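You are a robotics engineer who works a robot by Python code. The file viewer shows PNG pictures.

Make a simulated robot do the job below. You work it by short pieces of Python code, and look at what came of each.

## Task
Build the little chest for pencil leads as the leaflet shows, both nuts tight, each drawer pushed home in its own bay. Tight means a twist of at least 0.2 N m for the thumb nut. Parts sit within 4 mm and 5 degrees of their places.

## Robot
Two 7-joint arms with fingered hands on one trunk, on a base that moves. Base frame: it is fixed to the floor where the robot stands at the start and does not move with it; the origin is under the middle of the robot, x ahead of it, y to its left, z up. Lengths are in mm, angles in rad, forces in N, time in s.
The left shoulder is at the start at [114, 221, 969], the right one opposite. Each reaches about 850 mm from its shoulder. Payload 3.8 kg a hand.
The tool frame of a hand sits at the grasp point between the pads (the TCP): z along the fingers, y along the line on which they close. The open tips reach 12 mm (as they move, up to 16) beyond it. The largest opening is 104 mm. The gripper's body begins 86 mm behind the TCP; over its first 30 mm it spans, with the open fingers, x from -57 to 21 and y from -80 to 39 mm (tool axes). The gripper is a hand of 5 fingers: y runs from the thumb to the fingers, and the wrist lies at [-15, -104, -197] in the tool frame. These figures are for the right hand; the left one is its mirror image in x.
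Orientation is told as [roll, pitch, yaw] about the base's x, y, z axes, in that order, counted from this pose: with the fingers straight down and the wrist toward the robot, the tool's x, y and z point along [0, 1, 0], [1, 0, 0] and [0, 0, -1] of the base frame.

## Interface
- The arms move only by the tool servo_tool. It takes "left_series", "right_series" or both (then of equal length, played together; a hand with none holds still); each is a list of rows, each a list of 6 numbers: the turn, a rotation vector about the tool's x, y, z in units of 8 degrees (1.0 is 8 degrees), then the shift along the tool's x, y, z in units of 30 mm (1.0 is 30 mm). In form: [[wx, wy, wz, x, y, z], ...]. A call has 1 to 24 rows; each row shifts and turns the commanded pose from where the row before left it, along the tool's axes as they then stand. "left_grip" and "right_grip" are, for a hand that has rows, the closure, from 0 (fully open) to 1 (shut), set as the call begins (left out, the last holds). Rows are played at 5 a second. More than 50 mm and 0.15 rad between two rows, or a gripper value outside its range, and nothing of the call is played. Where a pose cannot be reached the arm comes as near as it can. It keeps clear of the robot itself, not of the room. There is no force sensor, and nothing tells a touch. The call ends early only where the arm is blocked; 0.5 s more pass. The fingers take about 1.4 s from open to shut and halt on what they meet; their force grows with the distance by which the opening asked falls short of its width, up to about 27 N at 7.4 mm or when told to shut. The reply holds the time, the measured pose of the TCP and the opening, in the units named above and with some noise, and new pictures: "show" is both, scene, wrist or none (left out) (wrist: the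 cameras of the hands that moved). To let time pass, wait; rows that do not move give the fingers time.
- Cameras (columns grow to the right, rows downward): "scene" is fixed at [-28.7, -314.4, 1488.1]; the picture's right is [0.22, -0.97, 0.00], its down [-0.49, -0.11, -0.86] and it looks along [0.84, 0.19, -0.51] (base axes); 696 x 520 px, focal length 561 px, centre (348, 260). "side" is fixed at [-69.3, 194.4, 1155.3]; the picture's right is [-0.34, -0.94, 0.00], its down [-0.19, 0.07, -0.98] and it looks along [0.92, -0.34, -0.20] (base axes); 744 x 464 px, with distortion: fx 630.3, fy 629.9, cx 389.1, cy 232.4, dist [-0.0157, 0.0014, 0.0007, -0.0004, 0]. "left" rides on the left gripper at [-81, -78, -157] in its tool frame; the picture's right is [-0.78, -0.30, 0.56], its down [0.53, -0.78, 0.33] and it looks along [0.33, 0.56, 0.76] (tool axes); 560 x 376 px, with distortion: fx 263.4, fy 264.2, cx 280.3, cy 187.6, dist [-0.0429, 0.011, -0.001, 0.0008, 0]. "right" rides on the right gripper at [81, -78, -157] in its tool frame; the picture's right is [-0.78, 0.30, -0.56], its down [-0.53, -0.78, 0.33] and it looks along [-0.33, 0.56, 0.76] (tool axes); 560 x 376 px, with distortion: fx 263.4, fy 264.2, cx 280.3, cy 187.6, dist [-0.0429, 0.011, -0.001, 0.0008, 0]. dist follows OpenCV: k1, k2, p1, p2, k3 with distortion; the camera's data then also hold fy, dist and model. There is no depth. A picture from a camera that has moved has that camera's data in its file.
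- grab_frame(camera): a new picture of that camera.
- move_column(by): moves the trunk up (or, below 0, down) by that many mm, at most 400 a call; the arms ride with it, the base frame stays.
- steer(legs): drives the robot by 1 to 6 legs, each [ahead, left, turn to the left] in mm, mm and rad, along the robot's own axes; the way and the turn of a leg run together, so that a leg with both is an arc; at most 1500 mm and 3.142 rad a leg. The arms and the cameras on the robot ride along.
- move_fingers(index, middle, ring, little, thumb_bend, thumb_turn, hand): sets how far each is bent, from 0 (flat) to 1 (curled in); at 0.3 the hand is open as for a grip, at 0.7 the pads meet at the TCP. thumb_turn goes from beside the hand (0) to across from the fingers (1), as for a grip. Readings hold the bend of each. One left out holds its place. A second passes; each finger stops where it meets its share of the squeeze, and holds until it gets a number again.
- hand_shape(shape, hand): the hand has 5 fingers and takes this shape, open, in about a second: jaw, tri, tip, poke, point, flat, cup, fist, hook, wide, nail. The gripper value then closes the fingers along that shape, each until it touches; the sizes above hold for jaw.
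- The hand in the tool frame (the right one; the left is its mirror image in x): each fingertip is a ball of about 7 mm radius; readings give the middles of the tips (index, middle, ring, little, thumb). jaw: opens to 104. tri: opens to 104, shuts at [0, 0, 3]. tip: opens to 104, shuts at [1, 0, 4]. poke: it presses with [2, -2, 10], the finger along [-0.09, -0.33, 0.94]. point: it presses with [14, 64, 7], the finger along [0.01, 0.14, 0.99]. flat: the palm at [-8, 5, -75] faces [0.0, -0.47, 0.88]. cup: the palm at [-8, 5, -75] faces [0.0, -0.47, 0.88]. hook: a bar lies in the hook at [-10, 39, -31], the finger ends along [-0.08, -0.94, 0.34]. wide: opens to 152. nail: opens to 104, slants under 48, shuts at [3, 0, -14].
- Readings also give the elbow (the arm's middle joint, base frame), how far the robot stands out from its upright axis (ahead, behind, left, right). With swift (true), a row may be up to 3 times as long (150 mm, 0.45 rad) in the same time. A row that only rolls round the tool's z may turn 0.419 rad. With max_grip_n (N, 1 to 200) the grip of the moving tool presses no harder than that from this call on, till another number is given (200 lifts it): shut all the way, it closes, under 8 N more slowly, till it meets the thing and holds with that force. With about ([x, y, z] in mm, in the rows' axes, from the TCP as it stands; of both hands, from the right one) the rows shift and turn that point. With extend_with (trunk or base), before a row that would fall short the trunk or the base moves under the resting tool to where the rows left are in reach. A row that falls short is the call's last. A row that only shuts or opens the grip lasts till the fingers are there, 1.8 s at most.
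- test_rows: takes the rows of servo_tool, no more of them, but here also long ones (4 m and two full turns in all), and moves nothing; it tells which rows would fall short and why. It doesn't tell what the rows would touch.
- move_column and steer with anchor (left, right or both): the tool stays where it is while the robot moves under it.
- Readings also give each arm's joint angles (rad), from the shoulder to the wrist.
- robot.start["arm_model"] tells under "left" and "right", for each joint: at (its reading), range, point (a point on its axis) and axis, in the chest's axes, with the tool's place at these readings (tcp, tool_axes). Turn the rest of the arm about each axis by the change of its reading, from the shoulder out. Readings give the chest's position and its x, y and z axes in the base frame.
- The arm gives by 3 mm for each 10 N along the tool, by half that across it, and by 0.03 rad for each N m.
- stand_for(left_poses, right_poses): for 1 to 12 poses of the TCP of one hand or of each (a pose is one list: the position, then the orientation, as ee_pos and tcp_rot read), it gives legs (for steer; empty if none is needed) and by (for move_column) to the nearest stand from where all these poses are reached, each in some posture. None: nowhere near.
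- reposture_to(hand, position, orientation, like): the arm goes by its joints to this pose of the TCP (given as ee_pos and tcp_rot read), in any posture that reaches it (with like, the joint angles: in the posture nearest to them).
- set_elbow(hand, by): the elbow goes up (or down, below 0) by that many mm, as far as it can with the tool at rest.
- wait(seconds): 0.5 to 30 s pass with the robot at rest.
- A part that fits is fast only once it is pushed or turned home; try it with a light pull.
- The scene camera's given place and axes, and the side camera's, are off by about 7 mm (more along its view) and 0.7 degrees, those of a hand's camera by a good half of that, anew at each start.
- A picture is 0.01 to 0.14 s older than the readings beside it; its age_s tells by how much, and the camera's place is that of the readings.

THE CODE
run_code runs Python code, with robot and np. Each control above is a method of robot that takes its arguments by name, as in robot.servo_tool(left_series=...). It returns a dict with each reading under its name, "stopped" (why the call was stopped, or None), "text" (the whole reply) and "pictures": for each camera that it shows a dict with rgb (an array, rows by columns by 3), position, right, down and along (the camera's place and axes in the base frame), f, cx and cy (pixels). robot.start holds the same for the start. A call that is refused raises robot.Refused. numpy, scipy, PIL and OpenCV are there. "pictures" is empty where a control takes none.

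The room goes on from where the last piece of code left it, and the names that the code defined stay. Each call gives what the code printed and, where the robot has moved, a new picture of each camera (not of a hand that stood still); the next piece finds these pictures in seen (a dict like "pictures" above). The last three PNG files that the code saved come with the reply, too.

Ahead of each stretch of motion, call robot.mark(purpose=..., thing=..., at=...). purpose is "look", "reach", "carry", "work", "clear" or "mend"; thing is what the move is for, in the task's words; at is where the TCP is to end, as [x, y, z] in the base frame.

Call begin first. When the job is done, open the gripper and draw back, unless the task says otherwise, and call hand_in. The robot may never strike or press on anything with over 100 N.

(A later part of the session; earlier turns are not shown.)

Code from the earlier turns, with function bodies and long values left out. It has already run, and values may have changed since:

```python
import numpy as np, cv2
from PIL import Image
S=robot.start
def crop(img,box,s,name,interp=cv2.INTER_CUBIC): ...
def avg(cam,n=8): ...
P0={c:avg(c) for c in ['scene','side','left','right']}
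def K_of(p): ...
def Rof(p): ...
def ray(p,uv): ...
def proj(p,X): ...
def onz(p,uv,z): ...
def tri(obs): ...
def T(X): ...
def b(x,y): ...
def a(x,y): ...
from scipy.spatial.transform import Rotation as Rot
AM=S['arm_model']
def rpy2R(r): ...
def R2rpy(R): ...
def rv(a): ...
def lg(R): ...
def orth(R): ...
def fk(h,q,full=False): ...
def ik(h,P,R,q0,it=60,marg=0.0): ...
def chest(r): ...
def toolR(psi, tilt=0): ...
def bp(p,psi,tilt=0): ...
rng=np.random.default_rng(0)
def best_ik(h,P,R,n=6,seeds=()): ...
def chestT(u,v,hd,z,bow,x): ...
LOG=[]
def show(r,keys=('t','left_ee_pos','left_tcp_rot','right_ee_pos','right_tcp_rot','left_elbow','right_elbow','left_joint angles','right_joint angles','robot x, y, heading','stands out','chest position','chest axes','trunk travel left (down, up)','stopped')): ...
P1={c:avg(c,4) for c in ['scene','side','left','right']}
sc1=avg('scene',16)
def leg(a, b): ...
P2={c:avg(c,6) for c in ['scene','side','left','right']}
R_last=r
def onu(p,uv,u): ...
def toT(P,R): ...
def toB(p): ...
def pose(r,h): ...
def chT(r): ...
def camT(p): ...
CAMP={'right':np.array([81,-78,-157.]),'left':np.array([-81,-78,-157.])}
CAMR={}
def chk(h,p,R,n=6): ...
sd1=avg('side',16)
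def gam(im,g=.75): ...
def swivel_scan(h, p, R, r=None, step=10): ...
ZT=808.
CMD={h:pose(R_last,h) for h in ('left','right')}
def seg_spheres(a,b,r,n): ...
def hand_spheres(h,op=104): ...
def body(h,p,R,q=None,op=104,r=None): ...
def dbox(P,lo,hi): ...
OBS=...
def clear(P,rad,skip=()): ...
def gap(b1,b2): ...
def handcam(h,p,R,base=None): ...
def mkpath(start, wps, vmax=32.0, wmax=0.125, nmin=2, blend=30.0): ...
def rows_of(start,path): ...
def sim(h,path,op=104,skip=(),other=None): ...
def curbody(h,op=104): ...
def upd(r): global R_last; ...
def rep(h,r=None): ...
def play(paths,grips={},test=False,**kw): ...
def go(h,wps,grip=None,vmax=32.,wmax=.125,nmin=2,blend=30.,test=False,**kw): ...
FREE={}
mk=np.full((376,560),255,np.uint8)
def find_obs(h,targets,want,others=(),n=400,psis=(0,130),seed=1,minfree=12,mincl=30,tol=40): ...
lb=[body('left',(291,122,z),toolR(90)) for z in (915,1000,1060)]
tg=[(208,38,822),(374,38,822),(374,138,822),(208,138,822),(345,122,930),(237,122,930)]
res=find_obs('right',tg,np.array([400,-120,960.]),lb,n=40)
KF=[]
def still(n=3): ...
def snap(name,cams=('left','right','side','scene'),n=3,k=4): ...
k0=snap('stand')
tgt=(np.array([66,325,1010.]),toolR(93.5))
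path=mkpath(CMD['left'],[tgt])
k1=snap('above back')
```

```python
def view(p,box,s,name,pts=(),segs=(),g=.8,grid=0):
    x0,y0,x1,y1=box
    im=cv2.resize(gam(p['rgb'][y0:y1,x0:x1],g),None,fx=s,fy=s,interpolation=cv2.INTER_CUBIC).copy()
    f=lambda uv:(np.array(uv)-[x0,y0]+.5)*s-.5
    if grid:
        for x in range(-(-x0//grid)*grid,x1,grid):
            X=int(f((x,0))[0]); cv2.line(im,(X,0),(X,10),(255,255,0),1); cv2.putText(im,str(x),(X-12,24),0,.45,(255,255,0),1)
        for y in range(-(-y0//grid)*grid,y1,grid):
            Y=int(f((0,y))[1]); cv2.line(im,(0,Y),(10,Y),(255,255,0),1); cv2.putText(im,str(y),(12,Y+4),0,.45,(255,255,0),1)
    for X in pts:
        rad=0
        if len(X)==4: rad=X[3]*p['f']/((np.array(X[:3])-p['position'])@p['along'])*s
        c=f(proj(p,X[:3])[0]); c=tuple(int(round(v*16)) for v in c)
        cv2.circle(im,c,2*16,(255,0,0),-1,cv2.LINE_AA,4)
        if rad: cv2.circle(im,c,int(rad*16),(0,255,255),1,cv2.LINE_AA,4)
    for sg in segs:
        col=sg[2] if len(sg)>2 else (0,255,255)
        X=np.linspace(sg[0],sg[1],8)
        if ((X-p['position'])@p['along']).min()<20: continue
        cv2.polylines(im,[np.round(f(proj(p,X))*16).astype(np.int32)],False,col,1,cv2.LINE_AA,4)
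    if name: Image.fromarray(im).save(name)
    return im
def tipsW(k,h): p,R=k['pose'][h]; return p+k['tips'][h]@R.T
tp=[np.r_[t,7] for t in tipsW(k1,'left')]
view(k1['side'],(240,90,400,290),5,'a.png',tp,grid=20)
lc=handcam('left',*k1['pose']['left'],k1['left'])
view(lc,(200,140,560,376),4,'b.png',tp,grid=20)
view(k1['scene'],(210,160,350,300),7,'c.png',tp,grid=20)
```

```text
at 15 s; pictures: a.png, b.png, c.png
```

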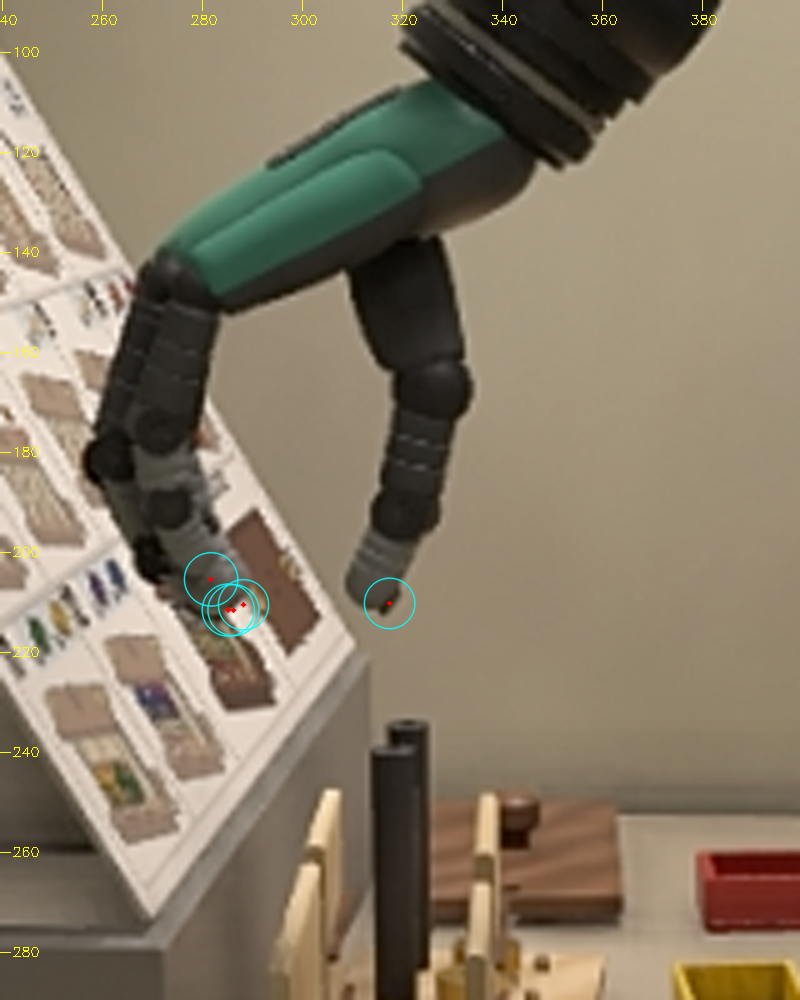

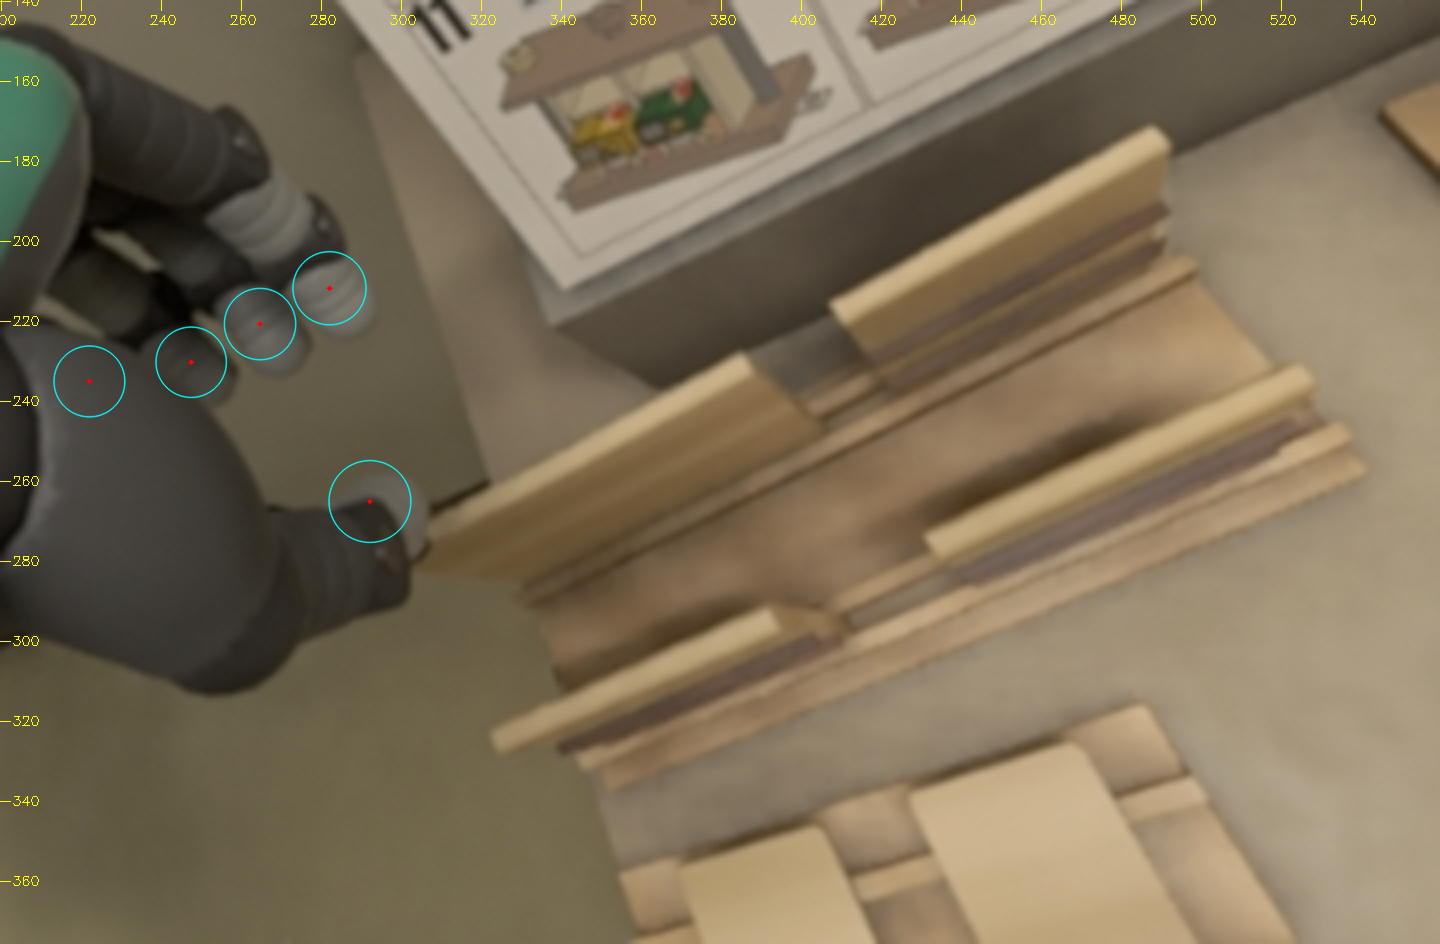

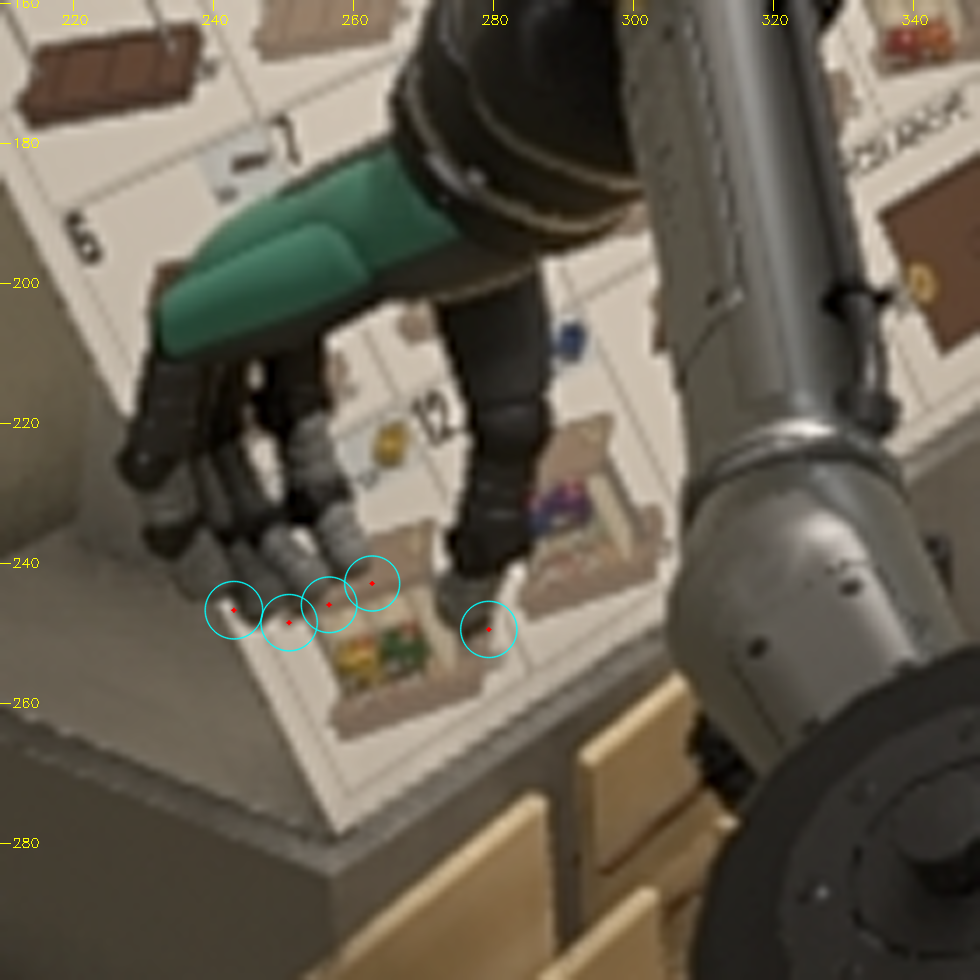

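```python
import shutil,os; print(shutil.which('gcc'),os.cpu_count())
def zp(x0,y0,s): return lambda X,Y:((X+.5)/s-.5+x0,(Y+.5)/s-.5+y0)
def handfromcam(h,p):
    p=camT(p); R=Rof(p).T@CAMR[h]; return p['position']-R@CAMP[h],R
# views: name -> dict(cam, img(pic), hand pose, stand)
VW={}
def addview(name,cam,pic,hp=None,stand=1,tips=None): VW[name]=dict(cam=cam,pic=pic,hp=hp,stand=stand,tips=tips)
addview('sc0','scene',camT(sc1)); addview('sd0','side',camT(sd1))
for h in ('left','right'):
    addview(h[0]+'P0',h,P0[h],pose(S,h),0); addview(h[0]+'P1',h,P1[h],handfromcam(h,P1[h]),0); addview(h[0]+'k0',h,k0[h],k0['pose'][h],1,k0['tips'][h])
addview('lk1','left',k1['left'],k1['pose']['left'],1,k1['tips']['left'])
PR={};SG={}
def par(n,v,s): PR[n]=np.array(v,float); SG[n]=(np.array(v,float),np.broadcast_to(np.array(s,float),np.shape(v)).copy())
for c in ('scene','side'): par('cam_'+c,np.zeros(6),[8,8,8,.7,.7,.7])
for c in ('left','right'): par('cam_'+c,np.zeros(6),[3,3,3,.4,.4,.4])
par('stand0',np.zeros(3),[10,10,.8])
def camof(name,P=None):
    P=P or PR; v=VW[name]; c=v['cam']; d=P['cam_'+c]; q=dict(v['pic'])
    if v['hp'] is None:
        pos=q['position']+d[:3]; Rc=rv(np.radians(d[3:]))@Rof(q)
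    else:
        p,R=v['hp']
        if 'hp_'+name in P: e=P['hp_'+name]; p=p+e[:3]; R=rv(np.radians(e[3:]))@R
        if 'stand%d'%v['stand'] in P:
            e=P['stand%d'%v['stand']]; Rz=rv([0,0,np.radians(e[2])]); p=Rz@p+[e[0],e[1],0]; R=Rz@R
        pos=p+R@(CAMP[c]+d[:3]); Rc=rv(np.radians(d[3:]))@CAMR[c]@R.T
    q.update(position=pos,right=Rc[0],down=Rc[1],along=Rc[2],Rc=Rc); return q
def toolcam(h,P=None,base=None):
    P=P or PR; d=P['cam_'+h]; q=dict(base or P2[h]); Rc=rv(np.radians(d[3:]))@CAMR[h]
    q.update(position=CAMP[h]+d[:3],right=Rc[0],down=Rc[1],along=Rc[2],Rc=Rc); return q
for n,v in VW.items():
    if v['hp'] is not None: par('hp_'+n,np.zeros(6),[.6,.6,.6,.12,.12,.12])
def solve(fun,free,P=PR,loss='soft_l1',nfev=30):
    sz=[P[n].size for n in free]; idx=np.cumsum([0]+sz)
    def unpack(x):
        Q=dict(P); Q.update({n:x[a:b].reshape(P[n].shape) for n,a,b in zip(free,idx,idx[1:])}); return Q
    mu=np.concatenate([SG[n][0].ravel() for n in free]); sg=np.concatenate([SG[n][1].ravel() for n in free])
    x=np.concatenate([P[n].ravel() for n in free]); 
    for it in range(nfev):
        r0=fun(unpack(x)); J=np.empty((len(r0),len(x)))
        for i in range(len(x)):
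            y=x.copy(); y[i]+=1e-3; J[:,i]=(fun(unpack(y))-r0)/1e-3
        dx=np.zeros(len(x))
        for _ in range(6):
            w=1/(1+((r0+J@dx)/2)**2) if (_ or it) else 1/np.sqrt(1+r0**2/4)
            A=J.T@(J*w[:,None])+np.diag(1/sg**2); dx=-np.linalg.solve(A,J.T@(w*r0)+(x-mu)/sg**2)
        x=x+dx
        if np.abs(dx).max()<.01: break
    P.update({n:v for n,v in unpack(x).items() if n in free})
    sd_=np.sqrt(np.diag(np.linalg.inv(A))); return {n:sd_[a:b] for n,a,b in zip(free,idx,idx[1:])}
PO={}
def obs(vn,z,d):
    for k,uv in d.items(): PO.setdefault(vn,{})[k]=z(*uv) if z else uv
obs('sc0',zp(240,245,10),{'bkTL':(115,578),'bkTR':(465,290),'p1TL':(401,626),'p1TR':(628,424),'p2TL':(737,329),'p2TR':(931,150),'p3TL':(540,231),'p3TR':(737,67),'lfBL':(184,342)})
obs('sc0',zp(320,195,6),{'bFL':(750,895),'bBL':(467,786),'bBR':(697,546),'bFR':(958,634),'sl1':(136,259),'sl2':(203,211),'tFR':(1298,386),'rodL':(659,503),'rodR':(855,310)})
obs('sc0',None,{'lfTL':(184,132),'lfTR':(322,85),'tFL':(408,432),'tBL':(163,310)})
obs('sd0',zp(282,230,9),{'bkTL':(125,486),'bkTR':(182,296),'p1TL':(482,461),'p1TR':(489,331),'p2TL':(494,277),'p2TR':(502,170),'p3TL':(189,265),'p3TR':(220,161),'sl1':(330,90),'sl2':(357,43)})
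obs('sd0',zp(270,200,5),{'bFL':(1101,531),'bBL':(798,531),'bFR':(1044,394),'bBR':(782,391),'rodL':(970,170),'rodR':(933,88),'tFR':(1055,270)})
obs('sd0',zp(140,80,5),{'lfTL':(81,49),'lfTR':(476,61),'lfBL':(650,969),'lfBR':(856,696)}); obs('sd0',None,{'tFL':(538,369),'tBL':(114,362)})
obs('lk1',zp(200,140,4),{'lfBL':(566,290),'bkTR':(749,362),'p3TL':(838,310),'p3TR':(1161,137),'p1TL':(496,741),'p1TR':(777,617),'p2TL':(933,547),'p2TR':(1308,375)})
obs('rk0',zp(0,90,4.5),{'bBL':(397,704),'bBR':(704,838),'bFR':(606,1026),'bFL':(256,901),'bkTL':(228,116),'bkTR':(468,236),'p1TL':(184,214),'p1TR':(358,295),'p2TL':(437,331),'p2TR':(588,399),'p3TL':(516,261),'p3TR':(657,326),'lfBL':(444,140),'lfBR':(1117,535),'tFR':(1012,1245),'sl1':(806,433),'sl2':(876,469)})
obs('lk0',zp(370,0,4),{'lfTL':(46,216),'lfBL':(314,691),'tBL':(45,609),'bkTL':(247,834),'bkTR':(433,706),'p3TL':(472,677),'p3TR':(614,584),'p1TL':(339,897),'p1TR':(475,813),'p2TL':(541,766),'p2TR':(692,668)})
obs('lP1',zp(290,0,5),{'lfTL':(57,597),'lfBL':(588,770),'bBR':(993,262),'bFR':(1236,160),'bkTL':(738,877),'bkTR':(668,680),'p3TL':(652,637),'p3TR':(614,528),'p1TL':(859,812),'p2TL':(774,610),'p2TR':(731,497),'rodL':(1284,237)})
obs('lP0',zp(380,25,8),{'bkTL':(358,840),'bkTR':(214,449),'p3TL':(184,379),'p3TR':(108,168),'p1TL':(627,683),'p1TR':(491,404),'p2TL':(444,298),'p2TR':(340,85)}); obs('lP0',None,{'lfTL':(230,43),'lfBL':(387,107),'tBL':(317,191)})
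obs('rP0',zp(70,0,4),{'bFL':(708,606),'bBL':(610,496),'bFR':(856,506),'bBR':(772,404),'bkTL':(93,192),'bkTR':(304,130),'p1TL':(210,278),'p1TR':(341,229),'p2TL':(401,207),'p2TR':(501,169),'p3TL':(340,119),'p3TR':(449,88),'tFL':(497,862),'tFR':(1025,438),'lfBL':(176,86)})
names=sorted({k for d in PO.values() for k in d})
for k in names: par('pt_'+k,tri([(camof(v),PO[v][k]) for v in PO if k in PO[v]])[0],1000)
z_=zp(200,140,4)
TIPO=[('left',k1['tips']['left'][0],z_(345,305)),('left',k1['tips']['left'][1],z_(279,344)),('left',k1['tips']['left'][4],z_(392,513))]
EXT=[('sd0',tipsW(k1,'left')[4],zp(240,90,5)(372,585)),('sc0',tipsW(k1,'left')[4],zp(210,160,7)(466,604))]
def res_pts(P):
    out=[]
    for v,d in PO.items(): out.append(((proj(camof(v,P),[P['pt_'+k] for k in d])-np.array(list(d.values())))/.5).ravel())
    for h,t,uv in TIPO: out.append((proj(toolcam(h,P),t)[0]-uv)/.6)
    for v,X,uv in EXT: out.append((proj(camof(v,P),X)[0]-uv)/.6)
    return np.concatenate(out)
sdv=solve(res_pts,list(PR))
for n in PR: print(n,PR[n],sdv[n])
rr=res_pts(PR); print(rr.std(),rr[-10:])
```

```text
None 2
cam_scene [ 3.54  1.68 -0.11  0.48 -0.28 -0.11] [3.02 3.39 3.61 0.21 0.19 0.19]
cam_side [-1.87 -1.03  2.29  0.4  -0.27  0.49] [2.41 3.15 3.24 0.2  0.2  0.19]
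cam_left [-1.15  2.1  -4.8   0.1   0.37  0.1 ] [0.78 0.78 0.92 0.17 0.14 0.17]
cam_right [ 3.02  1.11  0.15  0.13  0.21 -0.55] [2.09 1.85 1.7  0.18 0.17 0.2 ]
stand0 [-1.2  -1.9  -0.14] [1.44 1.2  0.14]
hp_lP0 [ 0.3   0.26  0.3   0.05 -0.07  0.03] [0.55 0.55 0.55 0.1  0.09 0.1 ]
hp_lP1 [-0.25 -0.14 -0.01  0.01  0.04 -0.  ] [0.56 0.56 0.58 0.09 0.09 0.1 ]
hp_lk0 [ 0.01 -0.11 -0.11 -0.06 -0.03  0.05] [0.56 0.57 0.57 0.1  0.09 0.1 ]
hp_rP0 [-0.06 -0.12 -0.1  -0.07  0.02 -0.  ] [0.58 0.58 0.58 0.1  0.11 0.1 ]
hp_rP1 [0. 0. 0. 0. 0. 0.] [0.6  0.6  0.6  0.12 0.12 0.12]
hp_rk0 [-0.21  0.15  0.09  0.04  0.09 -0.04] [0.58 0.58 0.58 0.1  0.1  0.1 ]
hp_lk1 [ 0.13  0.04 -0.16  0.02  0.   -0.01] [0.56 0.49 0.55 0.12 0.12 0.11]
pt_bBL [207.88 132.58 816.82] [1.49 1.02 1.46]
pt_bBR [372.54 129.13 817.95] [1.85 1.33 1.82]
pt_bFL [205.86  32.52 818.71] [1.66 1.13 1.54]
pt_bFR [370.84  29.79 819.35] [1.96 1.41 1.86]
pt_bkTL [ 12.71 324.67 912.73] [0.86 0.72 0.93]
pt_bkTR [121.74 331.55 912.96] [0.82 0.68 0.96]
pt_lfBL [ 85.95 373.16 905.84] [0.83 0.72 0.96]
pt_lfBR [502.41 366.53 906.16] [2.33 1.94 2.21]
pt_lfTL [  89.23  523.13 1164.84] [1.35 1.19 1.04]
pt_lfTR [ 507.59  516.41 1164.84] [4.44 2.8  2.07]
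pt_p1TL [ 28.89 273.21 912.69] [0.81 0.65 0.85]
pt_p1TR [102.61 278.32 912.48] [0.82 0.64 0.93]
pt_p2TL [138.18 280.59 912.67] [0.85 0.66 0.97]
pt_p2TR [211.   285.4  913.34] [1.01 0.78 1.13]
pt_p3TL [145.   333.66 912.79] [0.85 0.71 1.01]
pt_p3TR [217.57 337.61 913.53] [1.02 0.85 1.16]
pt_rodL [219.04  78.53 939.08] [1.92 1.04 1.37]
pt_rodR [359.17  76.65 939.63] [3.01 1.47 1.77]
pt_sl1 [310.53 328.72 905.25] [1.56 1.24 1.49]
pt_sl2 [353.52 328.3  905.77] [1.69 1.37 1.61]
pt_tBL [  8.69 576.17 798.8 ] [1.61 1.43 1.69]
pt_tFL [ -2.12  -2.99 800.18] [1.93 1.18 1.83]
pt_tFR [630.04 -10.72 802.9 ] [3.17 2.19 2.78]
0.8346650437990566 [ 1.17 -0.22  0.02 -2.03 -1.41  1.41  0.06 -0.03 -0.36 -0.  ]
at 15 s; pictures: none, as the robot has not moved
```

```python
ZT=801.
OBS.update(table=((0,-8,760),(630,576,ZT)),stand=((76,364,ZT),(512,570,906)),rack=((8,268,ZT),(222,342,914)),rodL=((215,75,ZT),(223,83,940)),rodR=((355,73,ZT),(363,81,940)),sleeves=((303,321,ZT),(361,336,907)))
def clear(P,rad,skip=()):
    d={k:float((dbox(P,*b)-rad).min()) for k,b in OBS.items() if k not in skip}
    n=np.array([0,-.866,.5]); e=np.array([0,.5,.866]); Q=P-np.array([0,374.4,906]); Q[:,1]+=Q[:,0]*.016
    d['leaflet']=float((dbox(np.c_[Q[:,0],Q@e,Q@n],(85,0,-6),(508,300,0))-rad).min())
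    return d
def sync(k,h,a=.7):
    p,R=k['pose'][h]; CMD[h]=(CMD[h][0]+a*(p-CMD[h][0]),rv(a*lg(R@CMD[h][1].T))@CMD[h][1])
def reg(k,tag,cams=('left','right','side','scene'),stand=None):
    for c in cams:
        n=c[:2]+'_'+tag
        if c in ('left','right'):
            addview(n,c,k[c],k['pose'][c],stand or STAND,k['tips'][c]); par('hp_'+n,np.zeros(6),[.5,.5,.5,.1,.1,.1])
        else: addview(n,c,k[c])
STAND=1
sync(k1,'left')
r=go('left',[((67.2,328.1,905),toolR(93.6))],grip=.78,vmax=22)
k2=snap('at back'); reg(k2,'k2')
tp=[np.r_[t,7] for t in tipsW(k2,'left')]
sg=[(PR['pt_%sTL'%a],PR['pt_%sTR'%a]) for a in ('bk','p1','p2','p3')]
view(camof('si_k2'),(240,190,360,320),8,'a.png',tp,sg,grid=20)
view(camof('le_k2'),(200,140,480,376),5,'b.png',tp,sg,grid=20)
print(k2['tips']['left'],k2['pose']['left'][0])
```

```text
left t 17.2 pos [ 66.86 327.45 904.5 ] err [-0.34 -0.65 -0.5 ] rot err deg [ 0.22  0.13 -0.1 ] w 22.4 q [1.274, 0.152, -1.183, 0.99, 0.565, -1.201, 0.939] elbow [-159.37  -28.62 1100.9 ] chest [  66.87 -352.18 1204.  ]  
[[ -5.8  18.9   3.5]
 [ 11.2  19.8   4.1]
 [ 26.9  18.9   0.3]
 [ 44.1  20.6 -11.8]
 [ -0.2 -18.5   2.7]] [ 66.9  327.33 904.37]
at 19 s; pictures: scene, left, side, a.png, b.png
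```

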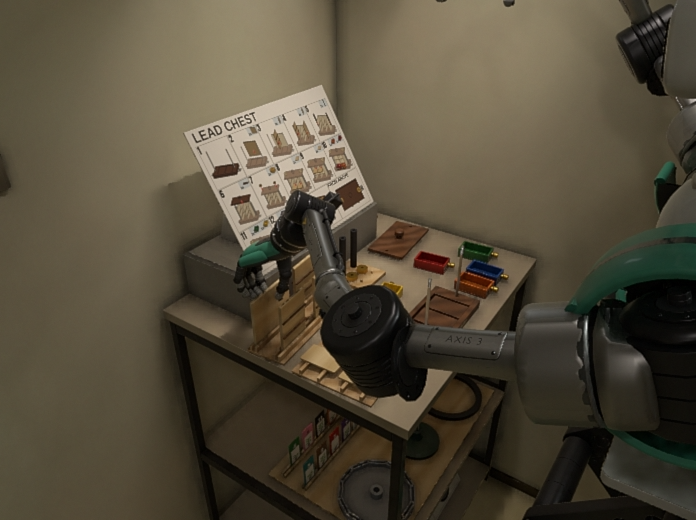

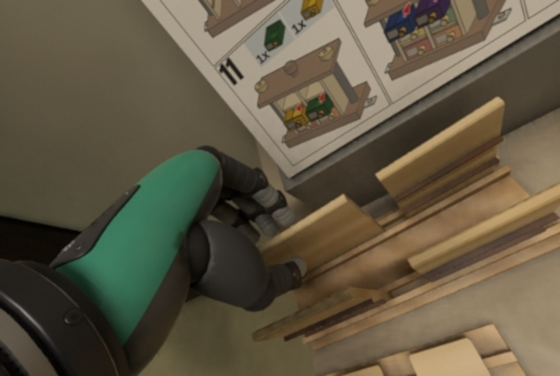

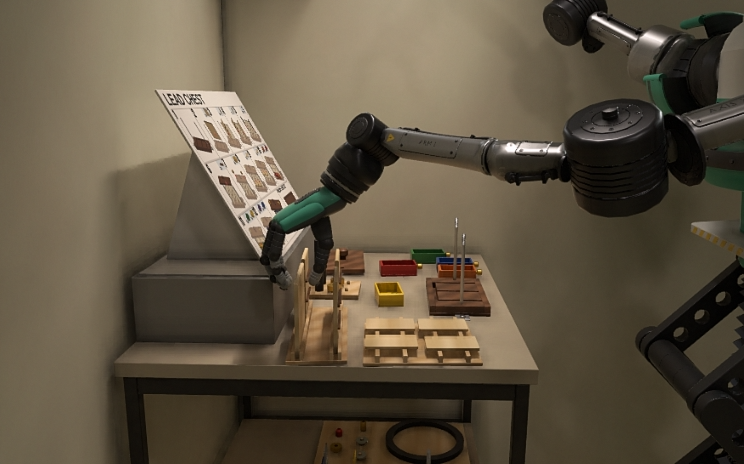

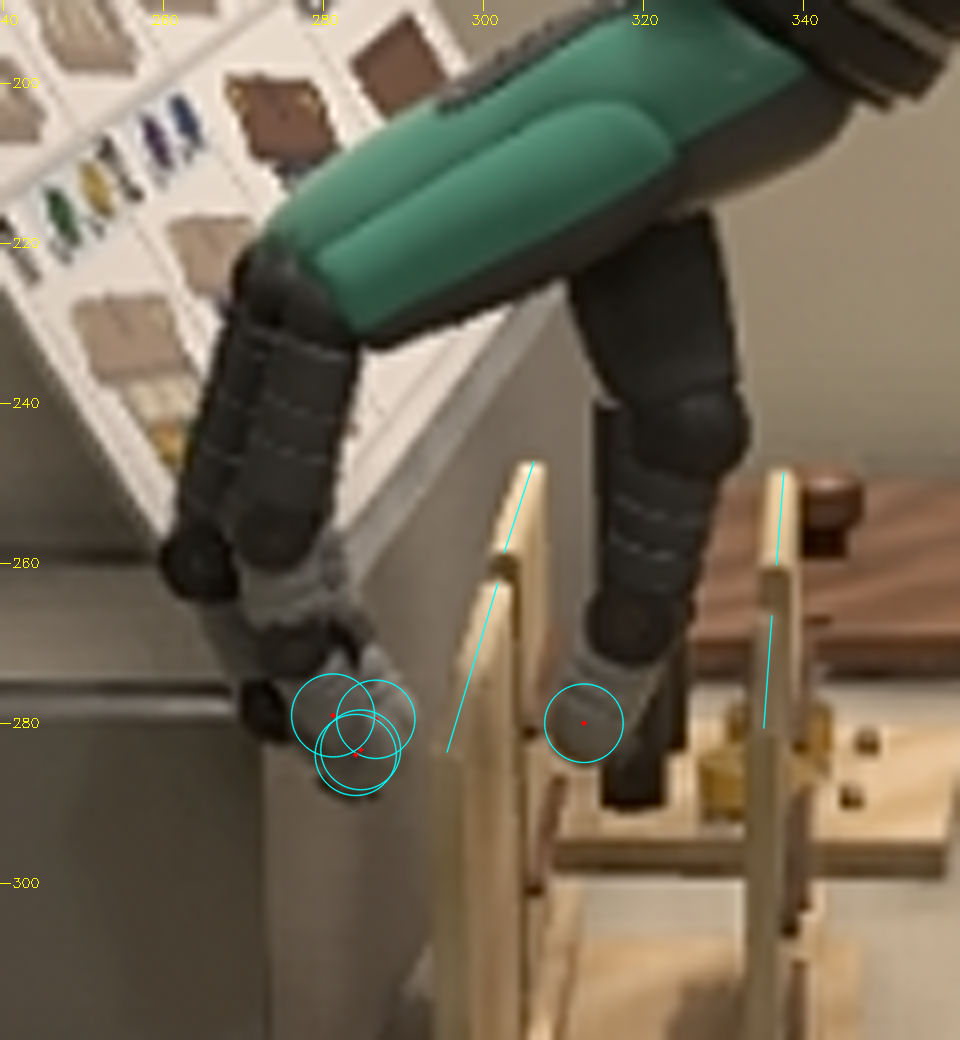

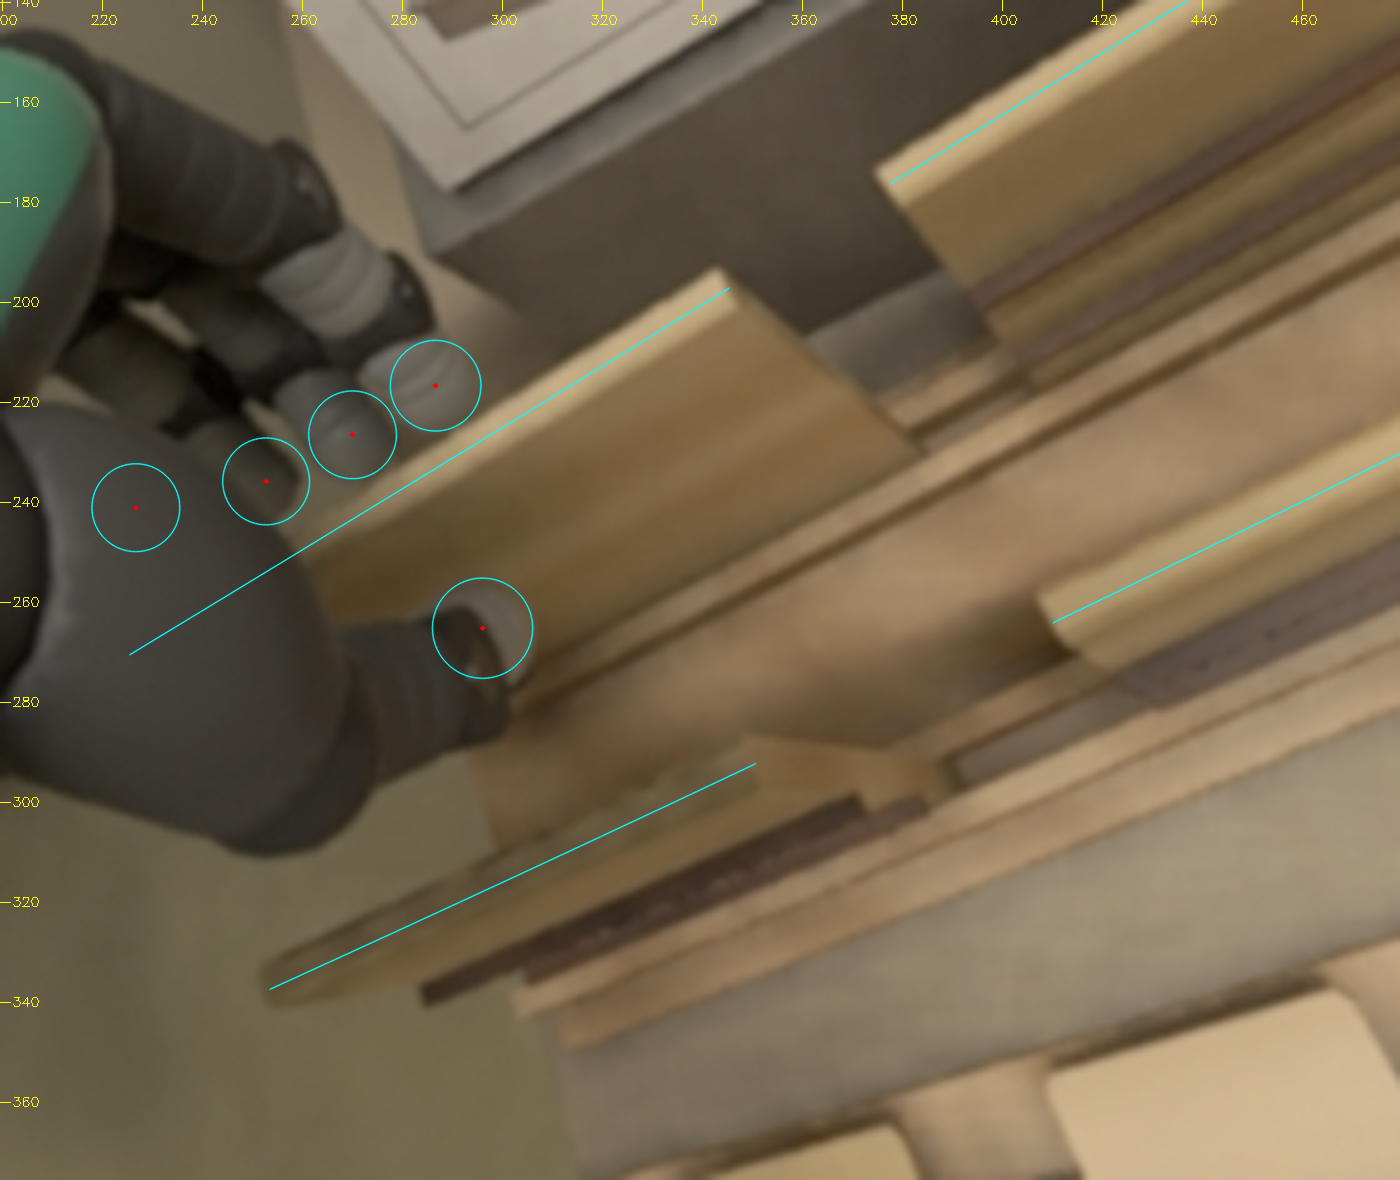

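```python
r=robot.move_fingers(index=.8,middle=.8,thumb_bend=.8,hand='left'); upd(r); print(r['text'][:900])
k3=snap('grip back'); reg(k3,'k3')
tp=[np.r_[t,7] for t in tipsW(k3,'left')]
view(camof('si_k3'),(260,230,360,370),7,'a.png',tp,sg,grid=20)
view(camof('le_k3'),(200,140,480,376),5,'b.png',tp,sg,grid=20)
print(k3['tips']['left'],k3['pose']['left'][0],R_last['left_bend'])
```

```text
t: 19.7
left_ee_pos: [781.3, 14.2, 904.1]
left_tcp_rot: [0.002, -0.004, 1.27]
left_gripper_width: 0.4
left_shape: fingers
left_bend: [0.7, 0.7, 0.61, 0.61, 0.68, 1.0]
left_fingertips: [[-6.6, 9.4, 1.8], [11.1, 9.3, 1.0], [26.9, 18.9, 0.3], [44.1, 20.6, -11.8], [-2.0, -5.5, 1.2]]
left_joint angles: [1.274, 0.152, -1.183, 0.99, 0.567, -1.199, 0.937]
left_elbow: [444.7, -240.0, 1100.9]
right_ee_pos: [988.8, -294.2, 1386.1]
right_tcp_rot: [-0.003, 0.0, 1.171]
right_gripper_width: 103.7
right_shape: jaw
right_bend: [0.3, 0.3, 0.3, 0.3, 0.3, 0.97]
right_fingertips: [[6.0, 58.5, 2.5], [-10.7, 58.9, 4.3], [-28.2, 59.3, -0.1], [-43.2, 57.0, -19.2], [0.4, -59.0, 1.8]]
right_joint angles: [2.196, 0.841, -1.093, 1.4, -1.721, 1.948, -2.63]
right_elbow: [1013.5, -586.4, 1323.9]
trunk travel left (down, up): [-275.0, 181.0]
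robot x, y, heading: [545.5, -618.2, 1.178]
stands out: [727.0, 361.0, 335.0, 4
[[ -6.6   9.4   1.8]
 [ 10.9   9.6   0.8]
 [ 26.9  18.9   0.3]
 [ 44.1  20.6 -11.8]
 [ -2.   -5.5   1.2]] [ 66.86 327.35 904.1 ] [0.7, 0.7, 0.61, 0.61, 0.68, 1.0]
at 21 s; pictures: scene, left, side, a.png, b.png
```

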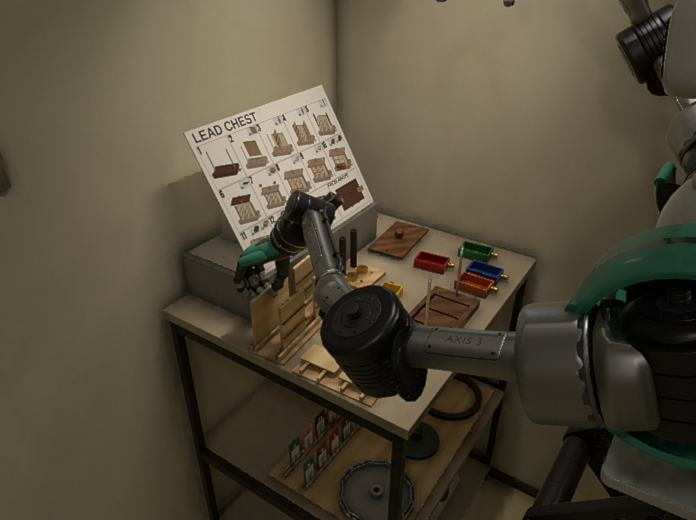

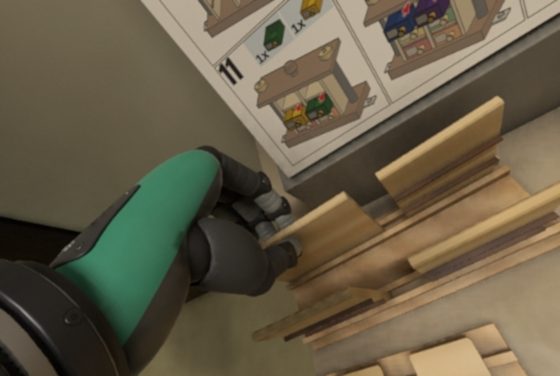

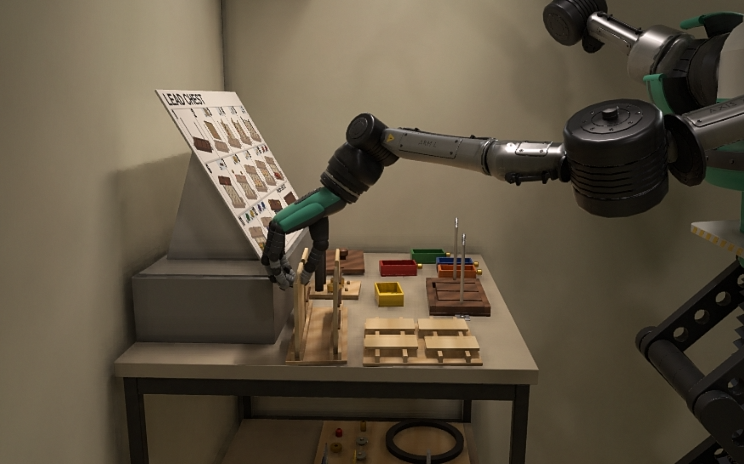

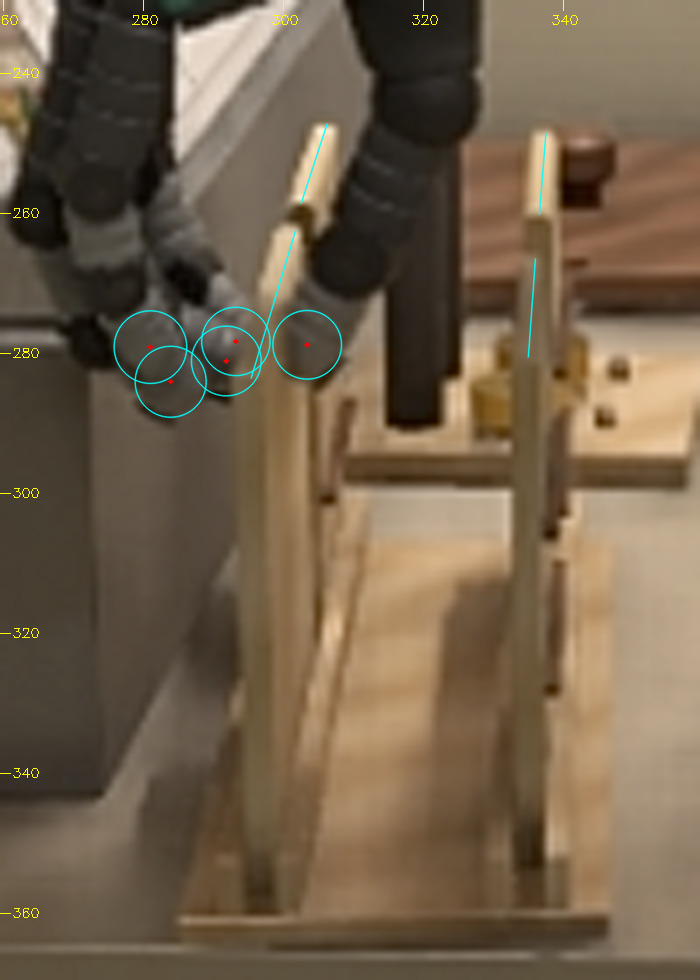

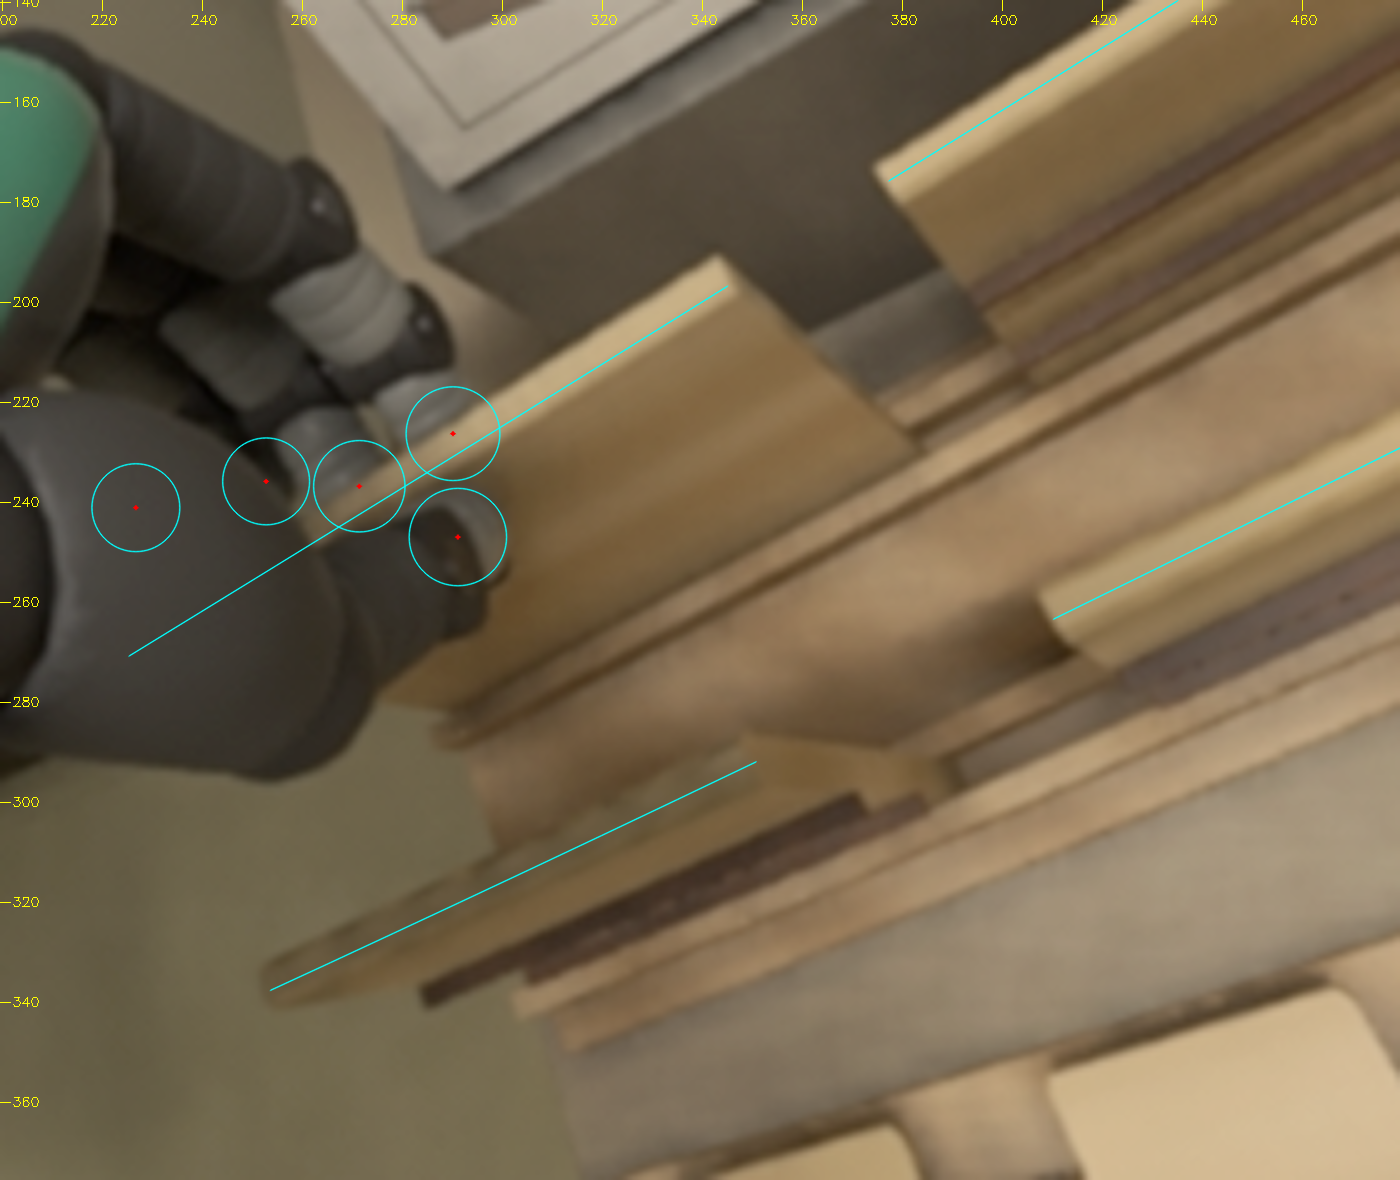

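```python
sync(k3,'left')
p0,Ra=CMD['left']
wps=[(p0+[0,0,60],Ra),((75,322,1035),Ra),((170,215,1035),toolR(91)),((275,130,975),toolR(89)),((289,116,935),toolR(89))]
path=mkpath(CMD['left'],wps,vmax=30); print(len(path),sim('left',path,10,other=curbody('right'),skip=('rack',)))
t=play({'left':path},test=True)
if 'every row' in t['text']:
    robot.mark(purpose='carry',thing='back panel',at=toB((289,116,909)))
    r=play({'left':path})
    k4=snap('hover back'); reg(k4,'k4')
    tp=[np.r_[t,7] for t in tipsW(k4,'left')]
    bs=[(PR['pt_b'+a],PR['pt_b'+b]) for a,b in (('FL','FR'),('FR','BR'),('BR','BL'),('BL','FL'))]
    view(camof('si_k4'),(400,200,510,330),8,'a.png',tp,bs,grid=20)
    view(camof('le_k4'),(220,160,500,376),5,'b.png',tp,bs,grid=20)
    print(k4['tips']['left'])
```

```text
18 ({'stand': 18, 'rodL': 45, 'rodR': 60, 'leaflet': 25}, np.float64(0.0), array([ 1.26, -0.22, -1.37,  1.28,  0.46, -1.62,  1.38]))
every row is in reach
left fingertips at the last pose, as now bent (base frame): [[927.0, -254.0, 935.0], [910.0, -247.0, 936.0], [899.0, -233.0, 937.0], [884.0, -226.0, 948.0], [917.0, -266.0, 936.0]]
left t 25.4 pos [290.33 118.37 936.5 ] err [1.33 2.37 1.5 ] rot err deg [-0.06 -0.4   0.14] w 0.9 q [1.454, -0.206, -1.562, 1.264, 0.723, -1.511, 1.524] elbow [ -53.99  -31.5  1144.2 ] chest [  66.97 -352.15 1204.4 ]  
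[[ -7.1  11.6   2.2]
 [ 11.4   6.4  -1.4]
 [ 26.9  18.9   0.3]
 [ 44.1  20.6 -11.8]
 [ -4.8  -4.9   1.5]]
at 27 s; pictures: scene, left, side, a.png, b.png
```

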